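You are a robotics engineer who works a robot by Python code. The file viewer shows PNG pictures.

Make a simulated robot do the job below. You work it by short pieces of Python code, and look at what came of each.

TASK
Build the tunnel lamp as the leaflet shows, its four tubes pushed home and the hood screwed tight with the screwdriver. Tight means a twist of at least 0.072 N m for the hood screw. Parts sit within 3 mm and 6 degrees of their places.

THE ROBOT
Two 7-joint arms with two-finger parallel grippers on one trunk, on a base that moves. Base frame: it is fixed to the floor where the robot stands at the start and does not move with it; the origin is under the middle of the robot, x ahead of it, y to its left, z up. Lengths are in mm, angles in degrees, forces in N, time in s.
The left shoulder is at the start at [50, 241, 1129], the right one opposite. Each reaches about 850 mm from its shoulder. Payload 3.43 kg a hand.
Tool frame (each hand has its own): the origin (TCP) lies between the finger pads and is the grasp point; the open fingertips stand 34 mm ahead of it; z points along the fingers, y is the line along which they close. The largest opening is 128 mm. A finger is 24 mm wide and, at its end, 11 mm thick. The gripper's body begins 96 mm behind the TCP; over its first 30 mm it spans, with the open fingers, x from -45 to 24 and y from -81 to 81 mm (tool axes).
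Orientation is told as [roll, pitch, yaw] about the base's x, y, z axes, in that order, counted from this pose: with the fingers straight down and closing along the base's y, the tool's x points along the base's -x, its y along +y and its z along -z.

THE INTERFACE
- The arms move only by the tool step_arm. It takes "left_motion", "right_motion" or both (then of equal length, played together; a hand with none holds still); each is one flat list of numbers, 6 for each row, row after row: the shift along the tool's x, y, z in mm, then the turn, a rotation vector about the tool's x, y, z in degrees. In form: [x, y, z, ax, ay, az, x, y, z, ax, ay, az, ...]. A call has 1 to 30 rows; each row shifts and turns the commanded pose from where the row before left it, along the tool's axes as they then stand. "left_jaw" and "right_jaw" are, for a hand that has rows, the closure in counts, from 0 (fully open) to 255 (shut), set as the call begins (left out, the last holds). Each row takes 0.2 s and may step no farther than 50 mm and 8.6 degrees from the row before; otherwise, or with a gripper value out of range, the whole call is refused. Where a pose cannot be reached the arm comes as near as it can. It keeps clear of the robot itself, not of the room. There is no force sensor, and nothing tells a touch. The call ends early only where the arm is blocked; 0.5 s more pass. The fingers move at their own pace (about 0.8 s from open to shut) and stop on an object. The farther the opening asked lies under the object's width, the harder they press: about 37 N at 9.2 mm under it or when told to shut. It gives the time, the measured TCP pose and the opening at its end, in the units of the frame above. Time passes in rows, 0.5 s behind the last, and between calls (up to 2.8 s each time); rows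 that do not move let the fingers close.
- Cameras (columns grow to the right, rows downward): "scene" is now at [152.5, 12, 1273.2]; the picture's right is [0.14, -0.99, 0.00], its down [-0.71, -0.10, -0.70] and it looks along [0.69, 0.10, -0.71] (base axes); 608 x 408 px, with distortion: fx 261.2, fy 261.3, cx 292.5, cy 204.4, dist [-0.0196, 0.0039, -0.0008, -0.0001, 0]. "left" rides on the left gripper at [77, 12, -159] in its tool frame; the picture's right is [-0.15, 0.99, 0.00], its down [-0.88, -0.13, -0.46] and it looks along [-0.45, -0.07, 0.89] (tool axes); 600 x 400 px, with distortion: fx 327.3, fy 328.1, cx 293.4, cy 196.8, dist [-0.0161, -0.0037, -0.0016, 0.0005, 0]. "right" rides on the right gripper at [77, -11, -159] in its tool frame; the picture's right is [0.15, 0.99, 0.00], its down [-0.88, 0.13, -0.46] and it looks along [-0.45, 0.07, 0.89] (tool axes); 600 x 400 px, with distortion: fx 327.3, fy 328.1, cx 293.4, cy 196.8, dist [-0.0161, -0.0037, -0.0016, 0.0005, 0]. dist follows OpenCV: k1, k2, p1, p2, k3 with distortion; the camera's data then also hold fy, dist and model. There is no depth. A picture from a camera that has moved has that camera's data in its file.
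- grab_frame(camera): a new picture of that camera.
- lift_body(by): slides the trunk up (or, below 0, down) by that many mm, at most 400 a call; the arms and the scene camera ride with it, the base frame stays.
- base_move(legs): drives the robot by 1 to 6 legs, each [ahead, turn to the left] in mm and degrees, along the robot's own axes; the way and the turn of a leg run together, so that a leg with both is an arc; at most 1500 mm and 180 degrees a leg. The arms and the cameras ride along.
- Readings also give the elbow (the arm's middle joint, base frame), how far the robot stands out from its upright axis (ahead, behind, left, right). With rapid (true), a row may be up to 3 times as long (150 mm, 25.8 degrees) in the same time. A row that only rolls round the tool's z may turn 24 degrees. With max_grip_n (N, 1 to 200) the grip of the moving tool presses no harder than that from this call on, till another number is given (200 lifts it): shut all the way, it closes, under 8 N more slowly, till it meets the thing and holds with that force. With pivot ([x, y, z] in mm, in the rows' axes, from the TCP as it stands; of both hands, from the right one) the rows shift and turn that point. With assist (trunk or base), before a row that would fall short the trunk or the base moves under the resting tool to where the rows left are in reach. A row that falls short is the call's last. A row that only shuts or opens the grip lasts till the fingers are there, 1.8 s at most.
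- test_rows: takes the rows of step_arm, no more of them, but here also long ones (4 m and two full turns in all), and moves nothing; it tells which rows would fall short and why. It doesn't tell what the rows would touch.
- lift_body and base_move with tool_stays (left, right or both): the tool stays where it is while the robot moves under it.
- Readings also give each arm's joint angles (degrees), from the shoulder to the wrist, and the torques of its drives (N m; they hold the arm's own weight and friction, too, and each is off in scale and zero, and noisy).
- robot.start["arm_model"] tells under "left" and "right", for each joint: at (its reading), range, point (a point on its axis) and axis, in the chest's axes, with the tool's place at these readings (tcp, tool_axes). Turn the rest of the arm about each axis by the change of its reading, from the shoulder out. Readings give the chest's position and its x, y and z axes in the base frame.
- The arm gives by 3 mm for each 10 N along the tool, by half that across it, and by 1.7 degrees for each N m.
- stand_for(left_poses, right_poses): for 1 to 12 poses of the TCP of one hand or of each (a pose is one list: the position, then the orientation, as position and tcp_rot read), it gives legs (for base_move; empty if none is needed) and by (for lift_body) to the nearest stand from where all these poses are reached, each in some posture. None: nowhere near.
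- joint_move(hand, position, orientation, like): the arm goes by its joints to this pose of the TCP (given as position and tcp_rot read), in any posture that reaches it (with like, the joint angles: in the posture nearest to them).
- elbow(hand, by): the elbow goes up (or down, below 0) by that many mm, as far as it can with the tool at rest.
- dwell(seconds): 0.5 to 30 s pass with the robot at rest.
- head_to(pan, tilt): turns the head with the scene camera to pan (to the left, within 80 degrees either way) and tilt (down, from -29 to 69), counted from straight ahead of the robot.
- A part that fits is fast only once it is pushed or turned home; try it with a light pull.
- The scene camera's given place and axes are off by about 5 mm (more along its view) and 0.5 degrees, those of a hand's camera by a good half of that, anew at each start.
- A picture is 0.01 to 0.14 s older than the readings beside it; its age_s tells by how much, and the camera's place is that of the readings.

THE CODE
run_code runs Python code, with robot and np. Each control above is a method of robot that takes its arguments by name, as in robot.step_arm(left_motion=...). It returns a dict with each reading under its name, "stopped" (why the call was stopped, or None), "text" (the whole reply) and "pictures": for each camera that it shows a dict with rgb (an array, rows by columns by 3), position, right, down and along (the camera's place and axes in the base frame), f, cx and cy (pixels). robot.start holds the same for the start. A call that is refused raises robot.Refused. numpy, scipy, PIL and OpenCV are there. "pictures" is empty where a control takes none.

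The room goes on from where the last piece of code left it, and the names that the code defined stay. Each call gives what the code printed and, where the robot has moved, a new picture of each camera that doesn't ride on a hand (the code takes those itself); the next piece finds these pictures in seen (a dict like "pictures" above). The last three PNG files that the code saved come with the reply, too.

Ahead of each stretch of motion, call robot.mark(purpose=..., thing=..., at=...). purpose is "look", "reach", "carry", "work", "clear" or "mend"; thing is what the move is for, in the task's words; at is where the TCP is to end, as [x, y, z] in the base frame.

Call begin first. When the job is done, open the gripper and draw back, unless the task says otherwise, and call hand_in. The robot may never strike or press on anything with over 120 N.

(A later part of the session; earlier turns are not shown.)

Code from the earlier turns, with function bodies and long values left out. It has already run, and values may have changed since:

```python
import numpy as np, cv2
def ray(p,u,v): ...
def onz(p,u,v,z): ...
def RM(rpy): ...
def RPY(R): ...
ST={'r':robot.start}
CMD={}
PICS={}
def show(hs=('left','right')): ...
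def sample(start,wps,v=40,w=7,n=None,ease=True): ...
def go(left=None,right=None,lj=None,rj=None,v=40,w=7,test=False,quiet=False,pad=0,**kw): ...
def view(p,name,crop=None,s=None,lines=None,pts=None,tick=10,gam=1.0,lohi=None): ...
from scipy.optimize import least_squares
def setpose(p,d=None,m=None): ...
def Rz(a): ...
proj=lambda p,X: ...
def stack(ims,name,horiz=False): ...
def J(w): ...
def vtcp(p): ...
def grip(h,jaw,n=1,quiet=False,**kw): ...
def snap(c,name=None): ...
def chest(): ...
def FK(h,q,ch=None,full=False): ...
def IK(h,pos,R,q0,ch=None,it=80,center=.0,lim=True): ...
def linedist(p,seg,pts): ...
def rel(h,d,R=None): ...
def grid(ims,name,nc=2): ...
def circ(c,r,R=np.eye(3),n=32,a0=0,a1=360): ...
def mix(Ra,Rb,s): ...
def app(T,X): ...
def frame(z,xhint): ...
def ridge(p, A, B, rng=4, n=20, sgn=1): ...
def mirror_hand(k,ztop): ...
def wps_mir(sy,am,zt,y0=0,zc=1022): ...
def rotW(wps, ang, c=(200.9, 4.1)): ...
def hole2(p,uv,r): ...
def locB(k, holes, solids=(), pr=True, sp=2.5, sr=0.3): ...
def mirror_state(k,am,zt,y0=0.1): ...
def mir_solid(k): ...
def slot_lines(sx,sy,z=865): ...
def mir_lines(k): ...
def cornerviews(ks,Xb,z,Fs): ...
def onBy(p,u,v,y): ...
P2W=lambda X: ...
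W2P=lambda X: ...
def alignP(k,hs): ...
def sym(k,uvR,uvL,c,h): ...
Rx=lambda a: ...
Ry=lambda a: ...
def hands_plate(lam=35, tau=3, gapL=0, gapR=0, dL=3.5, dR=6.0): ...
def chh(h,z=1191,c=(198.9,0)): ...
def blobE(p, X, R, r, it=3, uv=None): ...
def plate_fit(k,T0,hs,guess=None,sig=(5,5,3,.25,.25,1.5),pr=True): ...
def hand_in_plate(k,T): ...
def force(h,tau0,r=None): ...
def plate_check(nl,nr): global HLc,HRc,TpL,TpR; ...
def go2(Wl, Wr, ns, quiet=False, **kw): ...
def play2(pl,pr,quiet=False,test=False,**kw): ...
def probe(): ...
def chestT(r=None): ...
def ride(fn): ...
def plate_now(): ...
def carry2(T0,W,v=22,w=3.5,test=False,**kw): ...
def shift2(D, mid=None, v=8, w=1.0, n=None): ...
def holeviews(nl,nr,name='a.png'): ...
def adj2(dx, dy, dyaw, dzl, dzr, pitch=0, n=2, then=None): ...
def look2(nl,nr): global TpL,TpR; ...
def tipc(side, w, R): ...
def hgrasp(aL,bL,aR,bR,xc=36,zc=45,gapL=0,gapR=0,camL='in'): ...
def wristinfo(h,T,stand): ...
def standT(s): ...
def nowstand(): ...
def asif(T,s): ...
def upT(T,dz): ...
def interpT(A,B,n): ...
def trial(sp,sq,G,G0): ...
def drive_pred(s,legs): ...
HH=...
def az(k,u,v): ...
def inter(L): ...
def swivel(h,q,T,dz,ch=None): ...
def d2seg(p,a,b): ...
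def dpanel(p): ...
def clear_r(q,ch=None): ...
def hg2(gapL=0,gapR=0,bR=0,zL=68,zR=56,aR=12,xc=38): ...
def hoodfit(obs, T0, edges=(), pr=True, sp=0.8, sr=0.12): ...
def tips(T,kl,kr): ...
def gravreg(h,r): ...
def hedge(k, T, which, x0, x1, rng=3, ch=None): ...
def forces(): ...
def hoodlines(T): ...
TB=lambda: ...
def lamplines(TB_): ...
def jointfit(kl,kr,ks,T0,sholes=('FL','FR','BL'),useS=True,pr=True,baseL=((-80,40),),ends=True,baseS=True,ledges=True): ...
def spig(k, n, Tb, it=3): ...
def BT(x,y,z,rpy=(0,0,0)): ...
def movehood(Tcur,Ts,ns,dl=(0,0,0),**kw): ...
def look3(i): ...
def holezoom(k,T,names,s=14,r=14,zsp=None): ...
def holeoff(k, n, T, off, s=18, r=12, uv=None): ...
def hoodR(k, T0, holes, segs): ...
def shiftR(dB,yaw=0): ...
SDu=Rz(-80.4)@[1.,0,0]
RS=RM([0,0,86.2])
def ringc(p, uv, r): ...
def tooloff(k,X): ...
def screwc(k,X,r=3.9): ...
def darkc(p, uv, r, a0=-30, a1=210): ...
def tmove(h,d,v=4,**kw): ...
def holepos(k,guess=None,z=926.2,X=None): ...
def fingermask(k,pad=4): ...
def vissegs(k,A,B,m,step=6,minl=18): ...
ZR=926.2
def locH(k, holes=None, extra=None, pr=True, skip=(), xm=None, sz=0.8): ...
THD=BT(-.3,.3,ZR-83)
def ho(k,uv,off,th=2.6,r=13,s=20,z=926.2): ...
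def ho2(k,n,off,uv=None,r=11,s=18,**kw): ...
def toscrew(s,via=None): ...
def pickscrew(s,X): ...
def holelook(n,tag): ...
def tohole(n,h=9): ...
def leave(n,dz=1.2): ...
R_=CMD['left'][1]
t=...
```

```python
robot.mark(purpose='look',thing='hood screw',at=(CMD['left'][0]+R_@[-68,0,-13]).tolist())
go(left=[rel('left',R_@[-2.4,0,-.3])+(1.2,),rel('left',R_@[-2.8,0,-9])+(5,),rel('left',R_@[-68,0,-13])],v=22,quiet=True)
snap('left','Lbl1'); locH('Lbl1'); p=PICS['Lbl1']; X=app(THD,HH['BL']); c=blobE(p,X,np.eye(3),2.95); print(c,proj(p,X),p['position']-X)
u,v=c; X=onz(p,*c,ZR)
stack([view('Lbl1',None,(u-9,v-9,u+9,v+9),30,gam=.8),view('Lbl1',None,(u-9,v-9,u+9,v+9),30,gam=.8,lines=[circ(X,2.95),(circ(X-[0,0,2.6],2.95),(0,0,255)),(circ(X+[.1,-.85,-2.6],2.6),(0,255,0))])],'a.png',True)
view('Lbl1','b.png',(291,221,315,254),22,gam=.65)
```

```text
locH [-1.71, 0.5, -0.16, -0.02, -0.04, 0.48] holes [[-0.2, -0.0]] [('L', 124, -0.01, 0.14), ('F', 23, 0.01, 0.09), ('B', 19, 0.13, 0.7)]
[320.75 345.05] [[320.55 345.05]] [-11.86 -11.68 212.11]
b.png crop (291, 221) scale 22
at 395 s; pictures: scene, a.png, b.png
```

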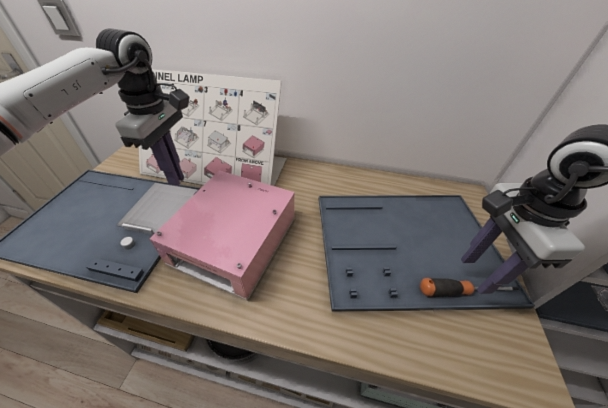

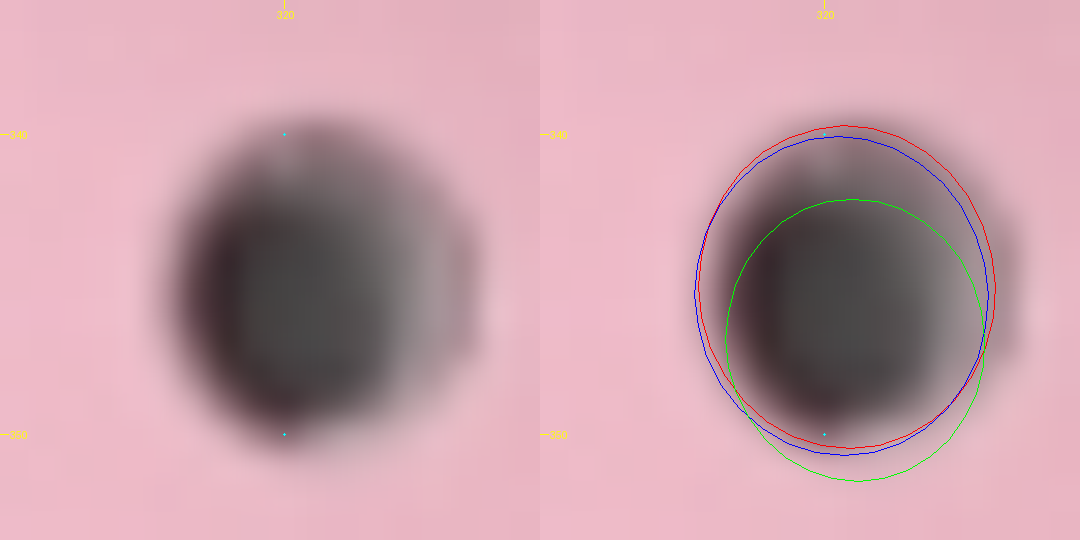

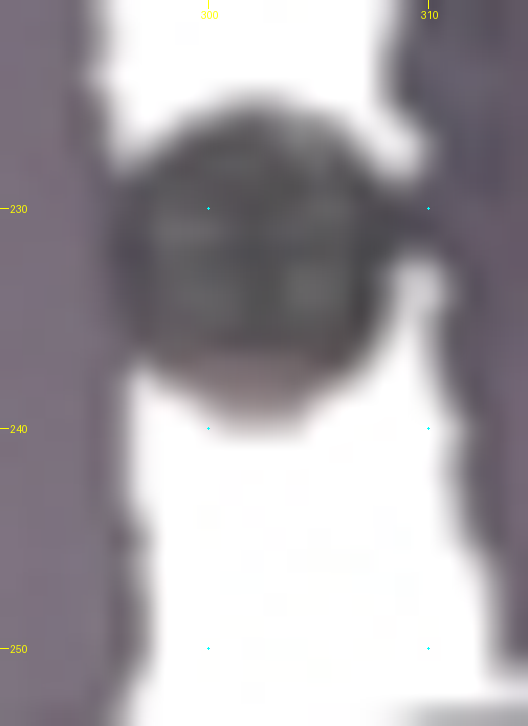

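```python
TIPS=np.array([-2.7,.1,44.8]); RS2=RS@Ry(7.5); tgtBL=app(THD,HH['BL'])+[-.3,-.68,0]
def tiperr(k,tgt,tip):
    e=tgt-app(vtcp(k),tip); print('target - tip (world)',e.round(2),'F',forces()[0].round(1)); return e
offs=CMD['left'][0]-vtcp('Lbl1')[0]; print(offs)
robot.mark(purpose='carry',thing='hood screw',at=(tgtBL+[0,0,38]).tolist())
go(left=[(tgtBL-RS2@TIPS+offs+[0,10,12],RS2),(tgtBL-RS2@TIPS+offs+[0,.3,4],RS2,5)],v=22,quiet=True)
snap('left','Lbl2'); locH('Lbl2'); e=tiperr('Lbl2',tgtBL,TIPS)
view('Lbl2','b.png',(288,218,318,254),20,gam=.65,lines=[circ(app(THD,HH['BL']),2.95),(circ(app(vtcp('Lbl2'),TIPS),2),(0,255,0))])
```

```text
[4.43 0.21 2.65]
locH [-2.98, 1.22, 0.06, 0.02, -0.0, 0.4] holes [] [('L', 55, -0.0, 0.14), ('L', 14, 0.03, 0.11), ('F', 58, 0.01, 0.09), ('B', 53, -0.03, 0.39)]
target - tip (world) [-3.31 -0.06 -4.88] F [-0.2  0.2  1. ]
b.png crop (288, 218) scale 20
at 397 s; pictures: scene, b.png
```

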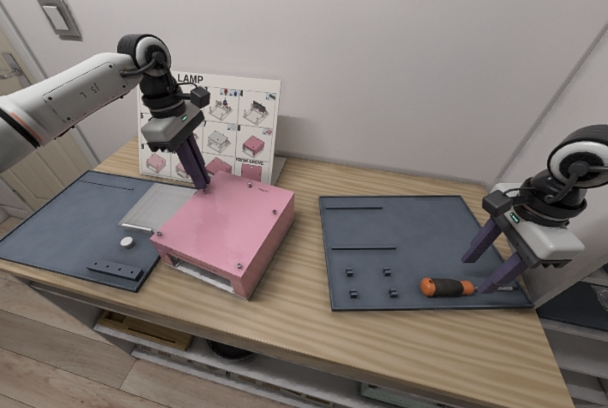

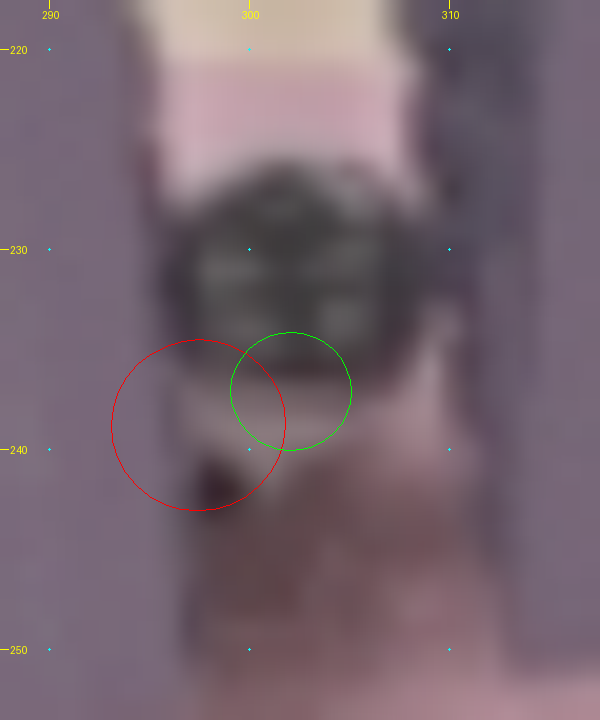

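```python
def bl(tag):
    k='Lbl'+tag; snap('left',k); locH(k); e=tiperr(k,tgtBL,TIPS)
    view(k,'b.png',(288,218,318,254),20,gam=.65,lines=[circ(app(THD,HH['BL']),2.95),(circ(app(vtcp(k),TIPS),2),(0,255,0))]); return e
go(left=[rel('left',[-3.1,0,-3.8])],v=2.2,quiet=True); e=bl('3')
```

```text
locH [-2.6, 0.33, 0.23, 0.0, -0.03, 0.43] holes [] [('L', 56, -0.06, 0.18), ('L', 14, 0.03, 0.07), ('F', 59, 0.02, 0.1), ('B', 54, -0.04, 0.46)]
target - tip (world) [-0.09 -0.35 -1.25] F [-0.2  0.2  1. ]
b.png crop (288, 218) scale 20
at 397 s; pictures: scene, b.png
```

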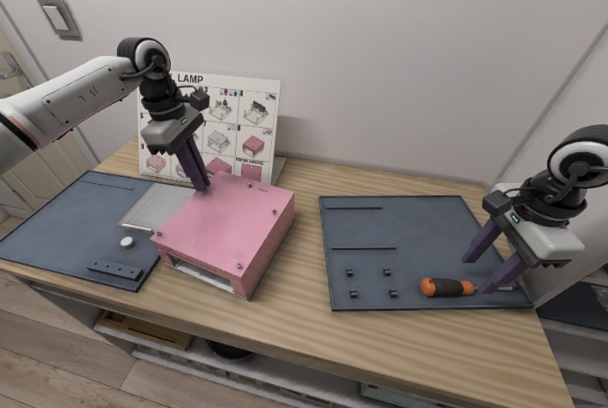

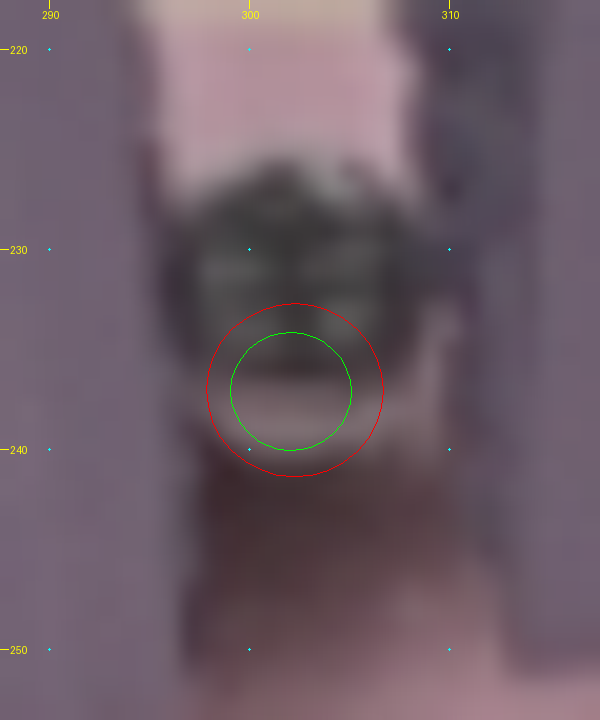

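```python
go(left=[rel('left',[0,-.2,-5.5])],v=1.6,quiet=True); e=bl('4')
if e[2]>3.5 and forces()[0][2]<2.4:
    go(left=[rel('left',[0,0,-(7.4-e[2])])],v=2,quiet=True); e=bl('5')
```

```text
locH [0.16, 1.57, -1.12, 0.01, -0.1, 0.42] holes [] [('L', 54, -0.02, 0.14), ('L', 18, 0.07, 0.25), ('F', 61, 0.0, 0.12), ('B', 56, -0.07, 0.61)]
target - tip (world) [ 0.11 -0.87  4.32] F [-0.  0.  1.]
b.png crop (288, 218) scale 20
locH [-0.48, 0.87, -0.43, 0.01, -0.1, 0.34] holes [] [('L', 55, -0.03, 0.13), ('L', 18, 0.04, 0.14), ('F', 62, 0.01, 0.1), ('B', 52, -0.07, 0.57)]
target - tip (world) [-0.48 -0.78  6.81] F [-1.1  1.9  3.4]
b.png crop (288, 218) scale 20
at 400 s; pictures: scene, b.png
```

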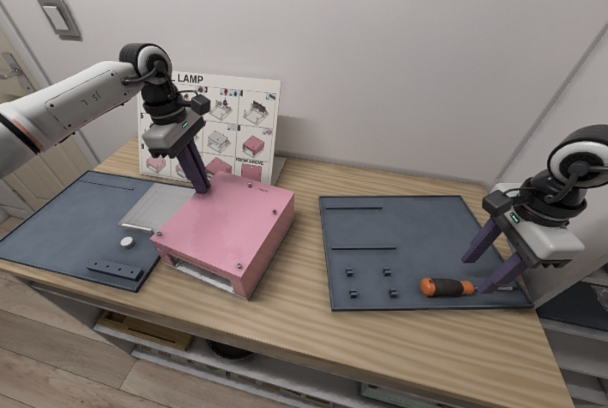

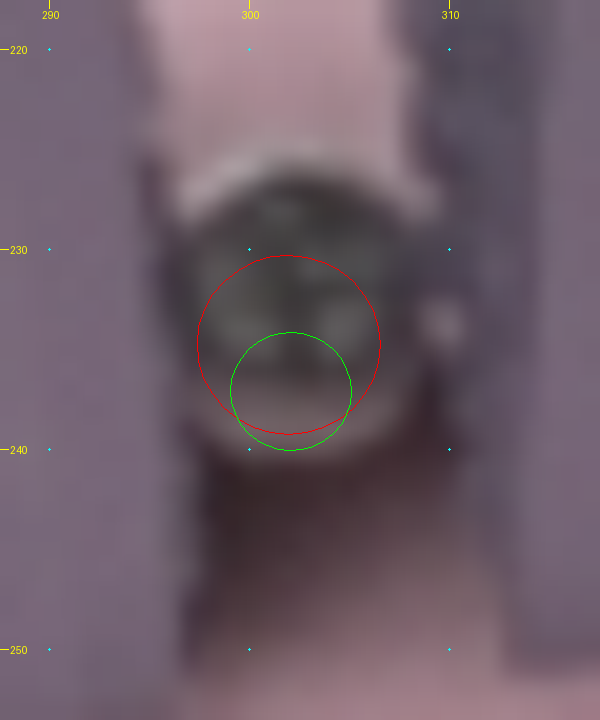

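```python
leave('BL',0)
snap('right','Rs2'); p=PICS['Rs2']; Tt=vtcp('Rs2'); print(Tt[0],RPY(Tt[1]))
view('Rs2','b.png',(250,130,370,400),3.7)
view('LrelBL','c.png',s=2,pts=[app(THD,HH[n])+[0,0,8.5] for n in ('FL','BL')])
```

```text
locH [-2.1, 1.02, -2.23, -0.02, -0.03, 0.48] holes [] [('L', 48, -0.04, 0.15), ('L', 14, 0.03, 0.11), ('F', 57, -0.01, 0.09), ('B', 52, -0.04, 0.42)]
a.png crop (282, 215) scale 17
[ 620.43 -442.66  930.72] [ -0.09  -0.24 -80.28]
b.png crop (250, 130) scale 3.7
c.png crop (0, 0) scale 2
at 402 s; pictures: scene, a.png, b.png, c.png
```

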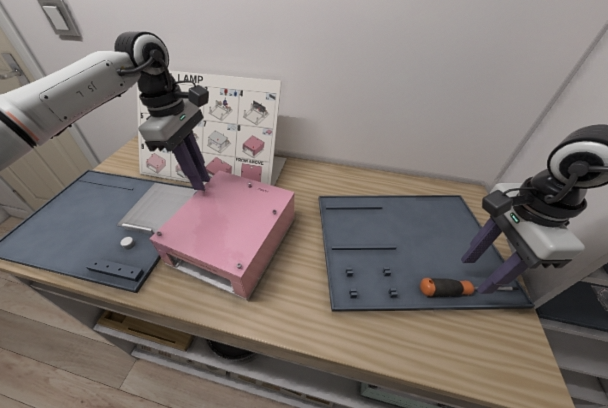

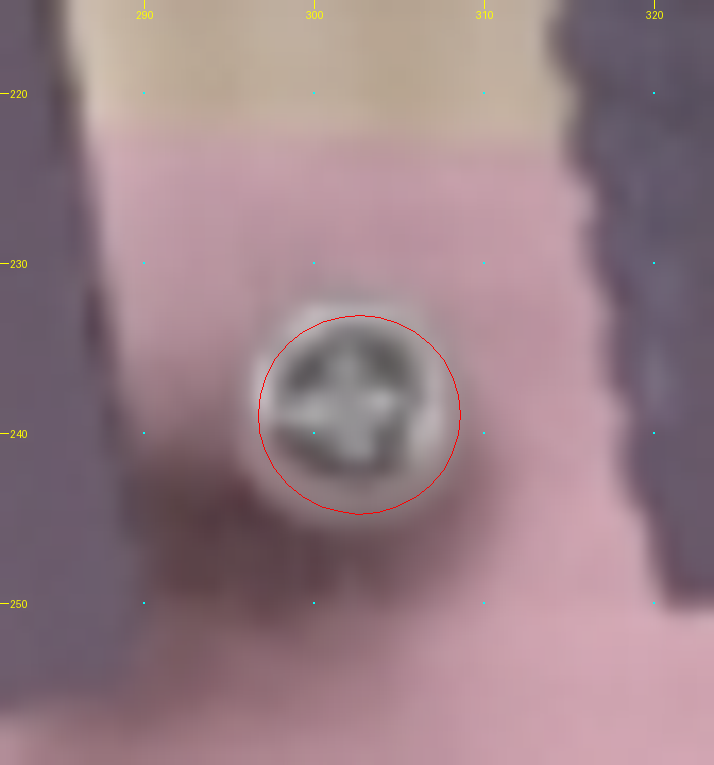

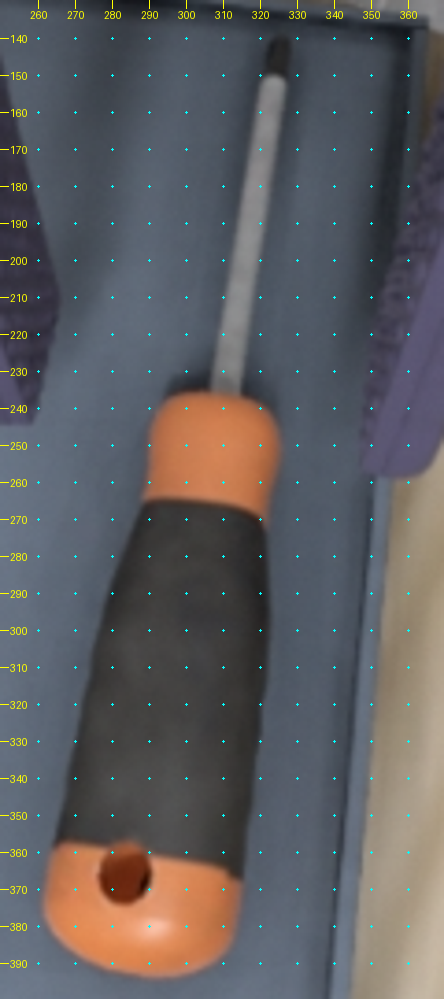

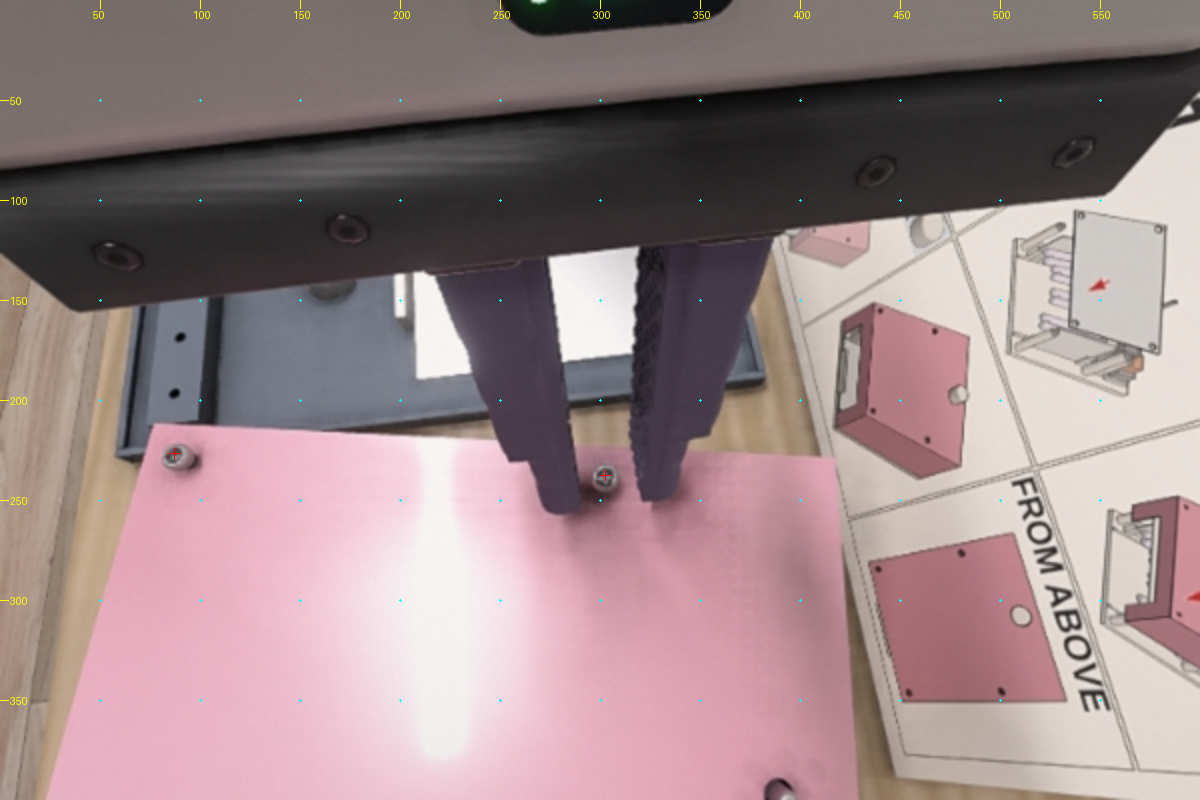

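```python
for k in ('Rs2','Rq3','R2b','Ss15'): setpose(PICS[k])
grid([view('Rs2',None,(312,132,338,162),14,gam=.6),view('Rq3',None,(480,163,506,193),14,gam=.6),view('R2b',None,(428,312,454,342),14,gam=.6),view('Ss15',None,(500,275,526,305),14,gam=.6)],'a.png',4)
A=np.array([623.,-462,851]); B=np.array([637.,-542,849]); 
def shaftpts(k,A,B): return ridge(k,A,B,rng=7,n=14)
x=np.zeros(4); u_=np.cross(SDu,[0,0,1.])
mk=lambda x:[A+x[0]*u_+[0,0,x[1]],B+x[2]*u_+[0,0,x[3]]]
for it in range(2):
    E={k:shaftpts(k,*mk(x))[0] for k in ('Rs2','Rq3','R2b','Ss15')}
    x=least_squares(lambda x:np.concatenate([linedist(k,mk(x),P_) for k,P_ in E.items()]),x,loss='soft_l1').x
A,B=mk(x); ax=(B-A)/np.linalg.norm(B-A); print(A,B,ax,np.degrees(np.arcsin(ax[2])),{k:np.round(np.median(linedist(k,[A,B],P_)),2) for k,P_ in E.items()})
def onaxis(k,u,v,A,ax):
    o,r=ray(PICS[k],u,v); s=np.linalg.lstsq(np.c_[ax,-r],o-A,rcond=None)[0]; return s[0]
for nm,k,uv in (('tip','Rs2',(325.3,139.8)),('black','Rs2',(323.6,150.7)),('collar end','Rq3',(502,284.5)),('tip','Rq3',(492.3,169)),('tip','R2b',(447.5,326.5)),('top','R2b',(291,328)),('collar end','R2b',(372.5,327)),('top','Rs2',(285,393))): print(nm,k,round(onaxis(k,*uv,A,ax),1))
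SA,SAX=A,ax
```

```text
[ 622.19 -462.14  844.22] [ 635.3  -542.29  842.17] [ 0.16 -0.99 -0.03] -1.4457290343188594 {'Rs2': np.float64(-0.05), 'Rq3': np.float64(-0.05), 'R2b': np.float64(0.26), 'Ss15': np.float64(-0.65)}
tip Rs2 97.2
black Rs2 84.3
collar end Rq3 -7.5
tip Rq3 95.8
tip R2b 97.5
top R2b -108.9
collar end R2b -2.4
top Rs2 -109.5
at 402 s; pictures: a.png
```

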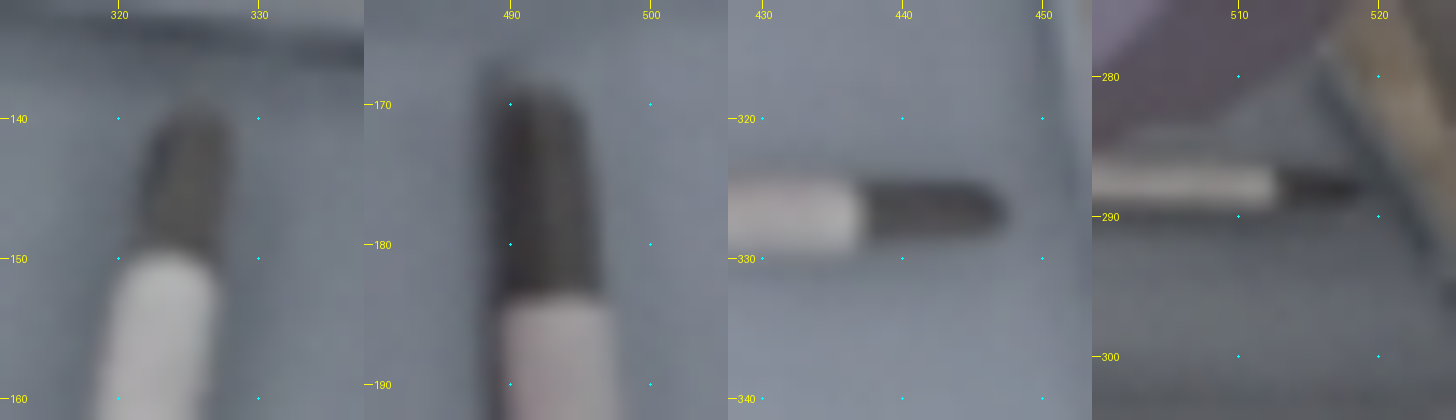

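```python
p=PICS['Rs2']; Cc=onz(p,307.2,251,853); Ct=onz(p,287.5,372,857.5); Cs=onz(p,323.6,150.7,847.5); ax=(Cs-Ct)/np.linalg.norm(Cs-Ct); print(Cc,Ct,Cs,ax,np.degrees(np.arctan2(ax[1],ax[0])),tooloff('Rs2',Cc))
SDyaw=np.degrees(np.arctan2(ax[1],ax[0])); gpt=Cc-ax*2
offR=CMD['right'][0]-vtcp('Rs2')[0]; print(offR)
RG_=RM([0,0,SDyaw]); Gd=(np.r_[gpt[:2],877.]+offR*[.7,.7,1],RG_)
robot.mark(purpose='reach',thing='screwdriver',at=Gd[0].tolist())
r=go(right=[Gd],v=13,rj=J(46))
snap('right','Rs3'); view('Rs3','a.png',(230,120,390,400),3.5,pts=[Cc]); print(tooloff('Rs3',Cc).round(1),forces()[1].round(1))
```

```text
[ 619.61 -446.    853.  ] [ 606.61 -365.98  857.5 ] [ 635.02 -541.44  847.5 ] [ 0.16 -0.99 -0.06] -80.80138573359594 [-2.84 -1.25 77.73]
[-0.76  2.39  1.28]
right pos [ 617.5 -443.7  879.4] rot [ -0.2  -0.1 -80.9] w 46.4 | meas-cmd [-1.26 -1.34  1.12] [-0.13  0.18 -0.1 ] 
   q [103.8, 55.3, -122.6, 104.5, -87.4, 67.8, -51.5] tau [12.0, -1.63, 5.96, 0.47, 0.01, 0.02, -0.02]
t 404.1 stopped None chest [168.9, -153.9, 1192.5]
a.png crop (230, 120) scale 3.5
[-1.5  2.2 26.2] [ 0.1 -0.3  0.5]
at 404 s; pictures: scene, a.png
```

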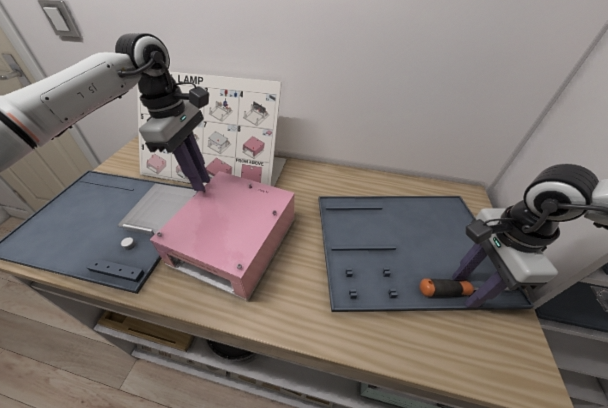

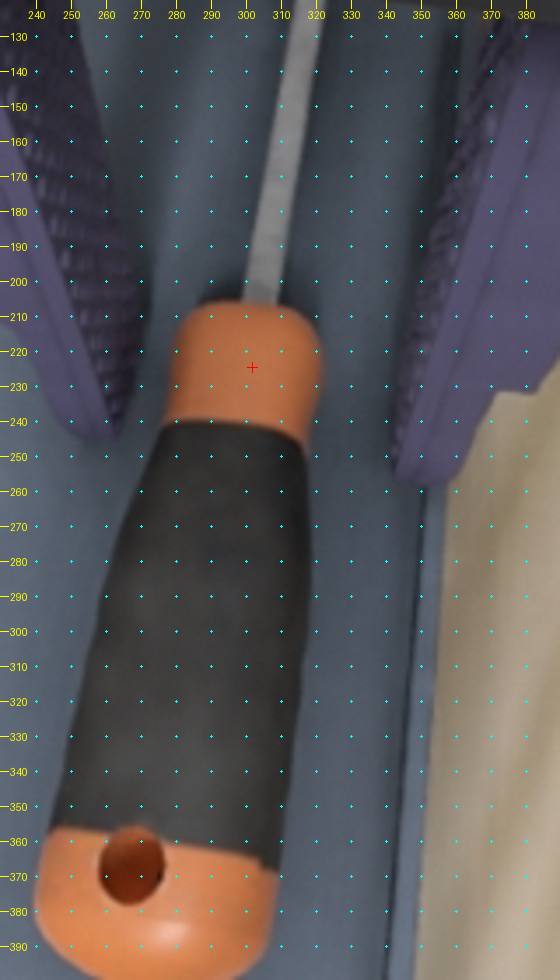

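```python
R_=CMD['right'][1]
go(right=[rel('right',R_@[0,2.4,1.5])],v=2,quiet=True)
r=grip('right',255,max_grip_n=25); snap('right','Rs4'); SDPICK=(CMD['right'][0].copy(),CMD['right'][1].copy()); SDPICKV=vtcp('Rs4')
view('Rs4','a.png',(230,120,390,400),3.5)
def rhand(C_,psi,tilt=3.3):
    R=frame(Rz(psi)@[1.,0,0],[0,0,1.])@Ry(-tilt); return (np.array(C_,float)-R@[-1.5,0,24.5],R)
print(rhand([0,0,0],50)[1]@[-.998,0,.057])
for C_,psi in (((650,-130,1000),50),((620,-120,1010),60),((680,-140,1000),45)):
    Tr_=rhand(C_,psi); q=ST['r']['right_joint angles']; cl=[]
    for T_ in sample(CMD['right'],[rel('right',[0,8,70]),Tr_]): q,e,m=IK('right',T_[0],T_[1],q); cl.append(clear_r(q))
    print(C_,psi,np.round(q),round(e,1),round(m),np.min(cl,0),FK('right',q,None,True)[2][3].round())
    q=ST['r']['left_joint angles']
    for T_ in sample(CMD['left'],[rel('left',[0,0,120]),(np.array(C_)+[0,0,140.],RM([0,0,140])),(np.array(C_)+[0,0,54.],RM([0,0,140]))]): q,e,m=IK('left',T_[0],T_[1],q)
    print('    left',np.round(q),round(e,1),round(m),FK('left',q,None,True)[2][3].round())
    for n in ('FR','BR','BL','FL'):
        for T_ in interpT((FK('left',q)),(app(THD,HH[n])+[0,0,175],RM([0,0,140])),8): q,e,m=IK('left',T_[0],T_[1],q)
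        print('       ',n,np.round(q),round(e,1),round(m))
```

```text
right width 26.3 None t 407.4
a.png crop (230, 120) scale 3.5
[-0. -0. -1.]
(650, -130, 1000) 50 [  16.   37.  -44.  124. -162.   20.   20.] 0.0 2 [ 85  84 101] [ 313. -568.  951.]
    left [ 93.  10. -76.  79. -90. 105.  28.] 0.0 10 [ 521.  130. 1213.]
        FR [ 94.  36. -67. 111. -77. 112.  37.] 0.0 3
        BR [ 97.  19. -73.  73. -89. 110.  14.] 0.0 5
        BL [ 97.  34. -74.  62. -94. 111. -13.] 0.0 4
        FL [ 94.  59. -68. 102. -82. 114.   4.] 0.0 1
(620, -120, 1010) 60 [  66.   53. -100.  125.  -57.  -21.  -58.] 0.0 19 [ 80  77 101] [ 414. -624. 1108.]
    left [ 94.  14. -75.  87. -87. 106.  33.] 0.0 9 [ 517.  150. 1218.]
        FR [ 95.  36. -68. 111. -77. 112.  37.] 0.0 3
        BR [ 97.  19. -74.  73. -89. 110.  14.] 0.0 5
        BL [ 98.  34. -75.  62. -93. 110. -13.] 0.0 5
        FL [ 95.  59. -69. 102. -82. 114.   4.] 0.0 1
(680, -140, 1000) 45 [  15.   32.  -40.  122. -163.   23.   18.] 0.0 1 [ 87  86 101] [ 310. -546.  936.]
    left [ 93.   6. -76.  68. -92. 104.  21.] 0.0 11 [ 523.  105. 1216.]
        FR [ 94.  36. -66. 111. -77. 113.  37.] 0.0 2
        BR [ 96.  19. -72.  73. -90. 111.  14.] 0.0 4
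        BL [ 97.  34. -73.  62. -94. 111. -13.] 0.0 4
        FL [ 93.  59. -67. 102. -83. 115.   4.] 0.0 0
at 407 s; pictures: scene, a.png
```

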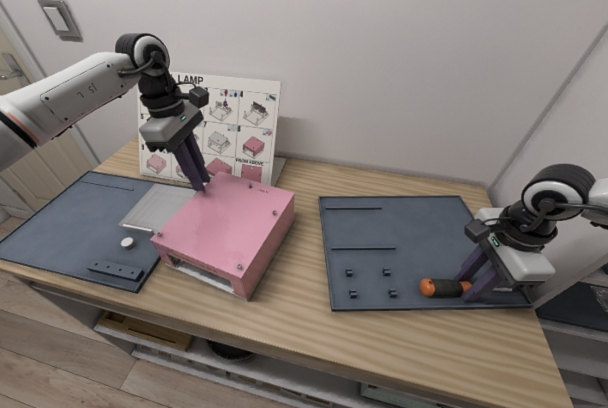

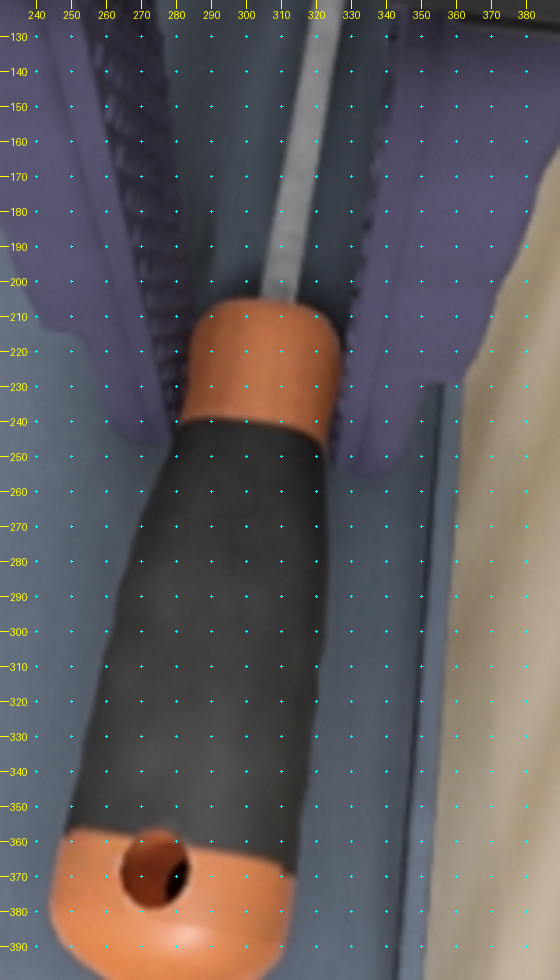

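```python
ch=(np.array(ST['r']['chest position'])+[0,0,35],chest()[1])
def upC(h): return (CMD[h][0]+[0,0,35],CMD[h][1])
for C_,psi in (((620,-120,1020),85),((620,-120,1020),100),((580,-120,1020),95),((660,-130,1020),90),((620,-150,1020),75)):
    Tr_=rhand(C_,psi); q=ST['r']['right_joint angles']; cl=[]; Q=[]
    for T_ in sample(upC('right'),[(upC('right')[0]+[-5,45,70],mix(CMD['right'][1],Tr_[1],.1)),Tr_]): q,e,m=IK('right',T_[0],T_[1],q,ch); cl.append(clear_r(q,ch)); Q.append(q)
    Q=np.array(Q); print(C_,psi,np.round(q),round(e,1),round(m),np.min(cl,0),FK('right',q,ch,True)[2][3].round(),'min q6',np.abs(Q[:,5]).min().round(),'max step',np.abs(np.diff(Q,axis=0)).max().round())
    q=ST['r']['left_joint angles']; o=[]
    for W_ in [(upC('left')[0]+[0,0,100],RS),(np.array(C_)+[0,0,140.],RM([0,0,140])),(np.array(C_)+[0,0,54.],RM([0,0,140]))]+[(app(THD,HH[n])+[0,0,175],RM([0,0,140])) for n in ('FR','BR','BL','FL')]:
        for T_ in interpT(FK('left',q,ch),W_,8): q,e,m=IK('left',T_[0],T_[1],q,ch)
        o.append(round(q[5]))
    print('    left q6',o)
```

```text
(620, -120, 1020) 85 [  54.   48.  -78.  101.  -15.   31. -105.] 0.0 43 [ 91 114 124] [ 411. -606. 1100.] min q6 31.0 max step 8.0
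    left q6 [109, 112, 105, 110, 108, 108, 110]
(620, -120, 1020) 100 [  63.   40.  -85.   84.  -13.   54. -105.] 0.0 60 [ 78 115 124] [ 452. -573. 1116.] min q6 52.0 max step 6.0
    left q6 [109, 112, 105, 110, 108, 108, 110]
(580, -120, 1020) 95 [  59.   48.  -84.  100.  -13.   41. -107.] 0.0 44 [ 88 114 124] [ 421. -606. 1114.] min q6 41.0 max step 7.0
    left q6 [109, 112, 105, 109, 107, 107, 110]
(660, -130, 1020) 90 [  61.   42.  -81.   85.  -13.   45. -105.] 0.0 59 [ 81 111 124] [ 441. -583. 1111.] min q6 44.0 max step 7.0
    left q6 [109, 112, 105, 110, 108, 108, 111]
(620, -150, 1020) 75 [  45.   55.  -71.  111.  -15.   21. -107.] 0.0 33 [ 93 113 124] [ 370. -633. 1094.] min q6 20.0 max step 11.0
    left q6 [109, 112, 104, 110, 108, 108, 110]
at 407 s; pictures: none, as the robot has not moved
```

```python
CH=np.array([610,-125,1005.]); Tho=rhand(CH,91); RL_=RM([0,0,91])
Wr=[rel('right',[0,2,30])+(14,),(CMD['right'][0]+[-5,50,90],mix(CMD['right'][1],Tho[1],.15)),Tho]
Wl=[(np.array([725,115,1060.]),RS),(np.array([670,10,1135.]),RL_),(CH+[0,0,93+34+17],RL_)]
N=max(len(sample(CMD['right'],Wr,35,6)),len(sample(CMD['left'],Wl,35,6))); dm=[]
for a,b in zip(sample(CMD['left'],Wl,35,6,n=N),sample(CMD['right'],Wr,35,6,n=N)):
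    tipsL=app(a,[[x,y,34] for x in (-12,12) for y in (-36,0,36)]); obst=app(b,[[x,0,24] for x in (30,60,80)]+[[77,-11,-159]]); dm.append(round(np.min(np.linalg.norm(tipsL[:,None]-obst[None],axis=2))))
    sdtip=app(b,[-112,0,31]); 
    if sdtip[2]<870: print('sd tip',sdtip.round(),round(dpanel(sdtip)))
print(N,dm)
r=go(left=Wl,right=Wr,v=35,w=6,test=True)
```

```text
sd tip [ 639. -552.  850.] 55
sd tip [ 639. -552.  862.] 56
19 [509, 505, 497, 466, 427, 394, 359, 323, 287, 251, 216, 183, 150, 118, 88, 61, 38, 30, 30]
19 every row is in reach
at 407 s; pictures: scene
```

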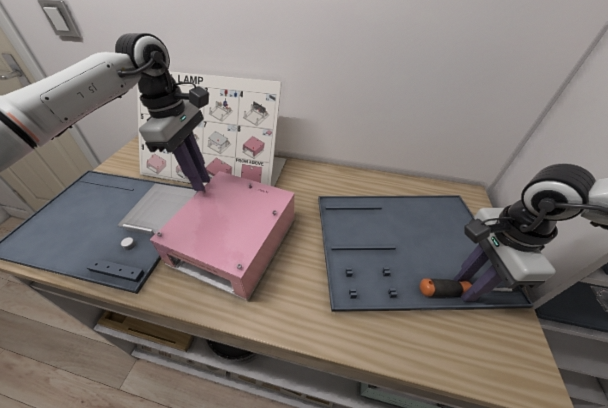

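```python
import inspect
print(Wl); print(Wr)
print(CMD)
show()
```

```text
[(array([ 725.,  115., 1060.]), array([[-0.07, -1.  ,  0.  ],
       [-1.  ,  0.07,  0.  ],
       [ 0.  ,  0.  , -1.  ]])), (array([ 670.,   10., 1135.]), array([[ 0.02, -1.  ,  0.  ],
       [-1.  , -0.02,  0.  ],
       [ 0.  ,  0.  , -1.  ]])), (array([ 610., -125., 1149.]), array([[ 0.02, -1.  ,  0.  ],
       [-1.  , -0.02,  0.  ],
       [ 0.  ,  0.  , -1.  ]]))]
[(array([ 621.13, -439.98,  906.78]), array([[-0.16,  0.99,  0.  ],
       [ 0.99,  0.16,  0.  ],
       [ 0.  ,  0.  , -1.  ]]), 14), (array([ 616.13, -391.98,  966.78]), array([[-0.14,  0.99, -0.02],
       [ 0.96,  0.14,  0.22],
       [ 0.22,  0.01, -0.97]])), (array([ 610.43, -149.37, 1007.91]), array([[-0.  ,  1.  , -0.02],
       [ 0.06,  0.02,  1.  ],
       [ 1.  ,  0.  , -0.06]]))]
{'left': (array([735.39, 142.78, 981.24]), array([[-0.07, -1.  , -0.01],
       [-0.99,  0.07, -0.13],
       [ 0.13,  0.  , -0.99]])), 'right': (array([ 621.13, -441.98,  876.78]), array([[-0.16,  0.99,  0.  ],
       [ 0.99,  0.16,  0.  ],
       [ 0.  ,  0.  , -1.  ]]))}
left pos [735.2 143.  979.2] rot [-0.2  7.2 86.5] w 17.4 | meas-cmd [-0.19  0.22 -2.04] [ 0.29 -0.22  0.33] 
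   q [82.8, 39.9, -72.5, 67.5, -93.4, 96.7, -67.9] tau [13.05, 1.05, 6.16, 1.4, 0.07, -0.01, 0.06]
right pos [ 619.6 -444.1  877. ] rot [  0.   -0.2 -80.6] w 26.3 | meas-cmd [-1.53 -2.12  0.22] [-0.2  -0.03  0.2 ] 
   q [103.4, 54.9, -122.4, 103.9, -87.5, 67.6, -51.7] tau [12.66, -0.72, 5.86, 0.94, -0.05, -0.01, -0.06]
t 407.4 stopped None chest [168.8, -153.9, 1192.5]
at 407 s; pictures: none, as the robot has not moved
```

```python
r=go(left=Wl,right=Wr,v=35,w=6,test=True)
robot.mark(purpose='carry',thing='screwdriver',at=[610,-149,1008])
go(left=Wl,right=Wr,v=35,w=6,lj=J(50))
a=snap('left','ho1L'); b=snap('right','ho1R')
from PIL import Image
Image.fromarray(np.vstack([a['rgb'],b['rgb']])).resize((1200,1600),Image.LANCZOS).save('ho1.png')
```

```text
19 every row is in reach
left pos [ 607.6 -125.1 1145.6] rot [-0.4  0.1 91.1] w 50.5 | meas-cmd [-2.4 -0.1 -3.4] [-0.09 -0.4   0.1 ] 
   q [114.1, 13.2, -87.0, 82.4, -67.9, 100.9, -18.1] tau [11.42, 2.08, 6.2, -2.67, 0.01, 0.07, 0.02]
right pos [ 611.  -152.7 1006.7] rot [  1.1  86.8 -87.9] w 26.3 | meas-cmd [ 0.57 -3.33 -1.21] [ 0.1  -0.06  0.  ] 
   q [60.7, 48.6, -82.3, 99.0, -12.7, 38.9, -103.9] tau [12.87, 2.56, 7.36, 3.4, 0.92, 0.3, -0.12]
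t 411.7 stopped None chest [167.1, -153.6, 1191.2]
at 412 s; pictures: scene, ho1.png
```

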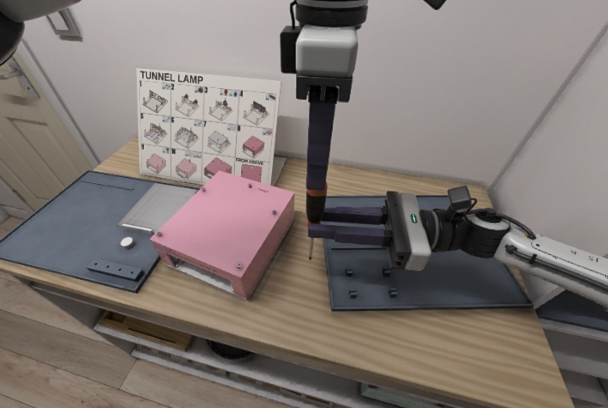

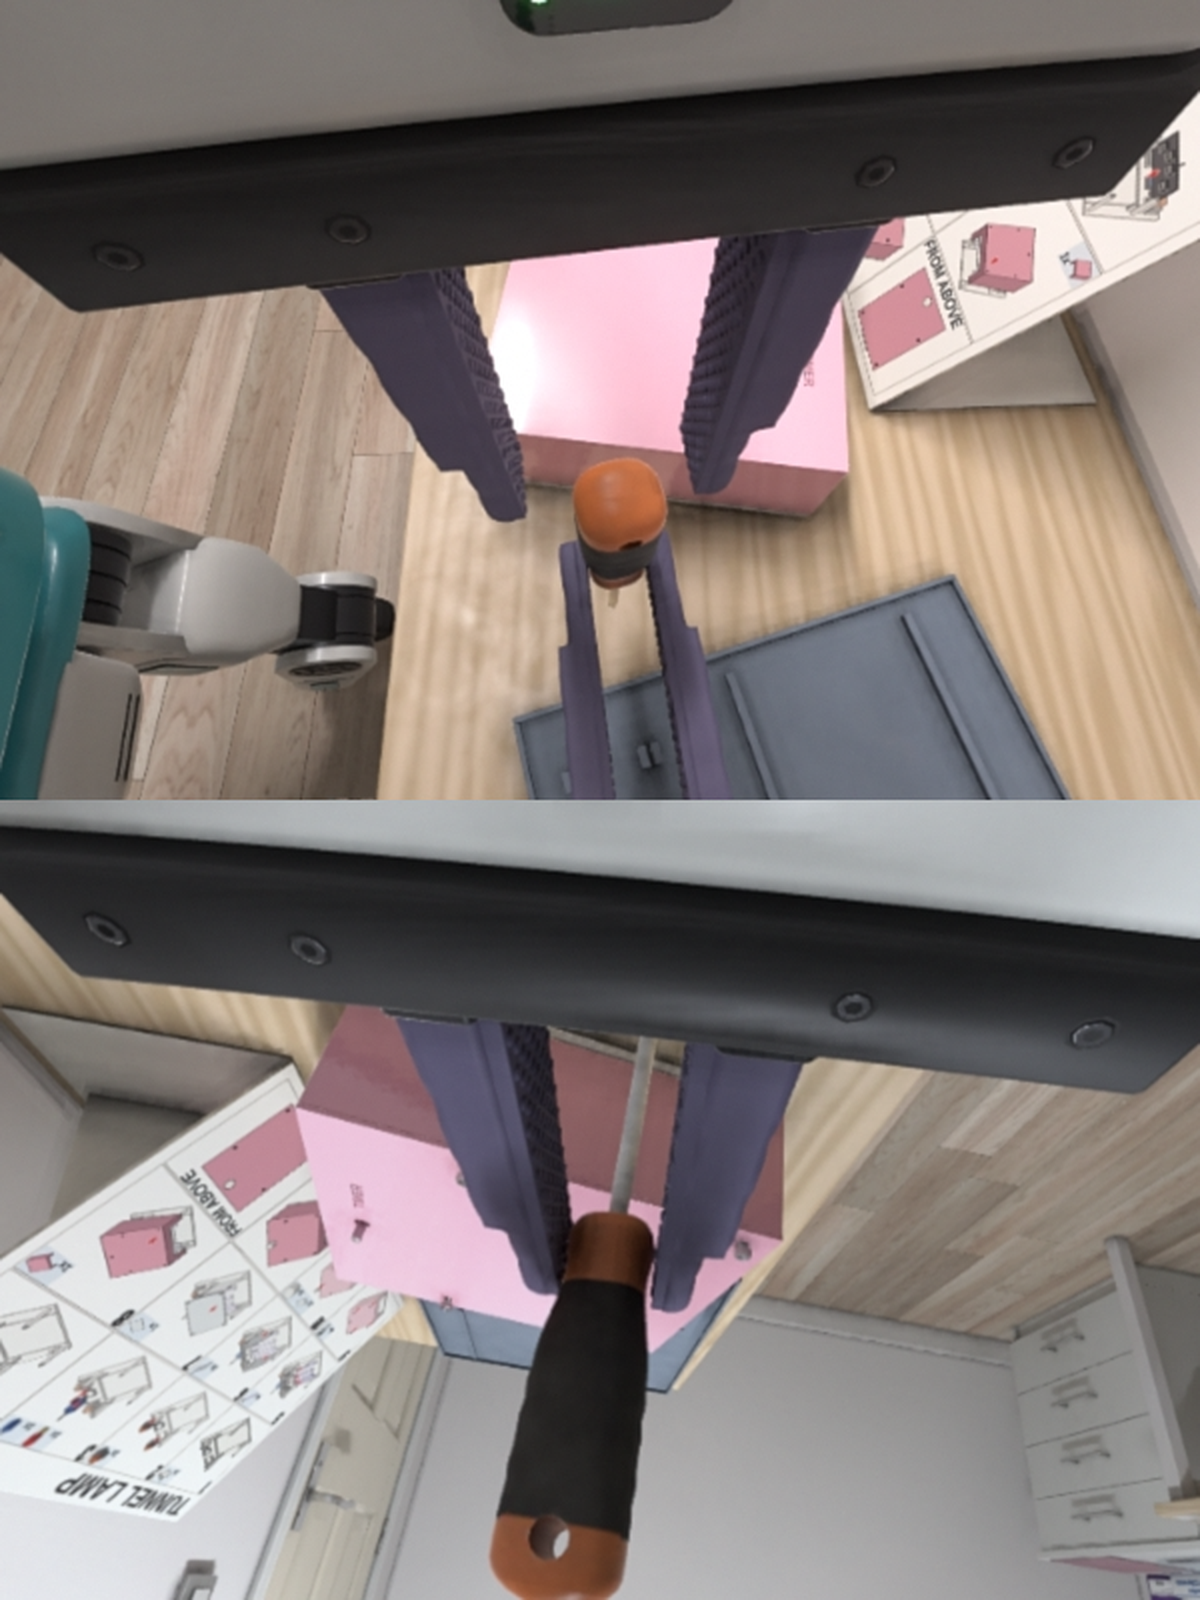

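```python
s=snap('scene','ho1S')
view('ho1L','a.png',crop=(260,200,360,320),s=9)
view('ho1R','b.png',crop=(220,100,380,400),s=4,gam=.7)
view('ho1S','c.png',crop=(280,140,360,270),s=8,gam=.6)
```

```text
a.png crop (260, 200) scale 9
b.png crop (220, 100) scale 4
c.png crop (280, 140) scale 8
at 412 s; pictures: a.png, b.png, c.png
```

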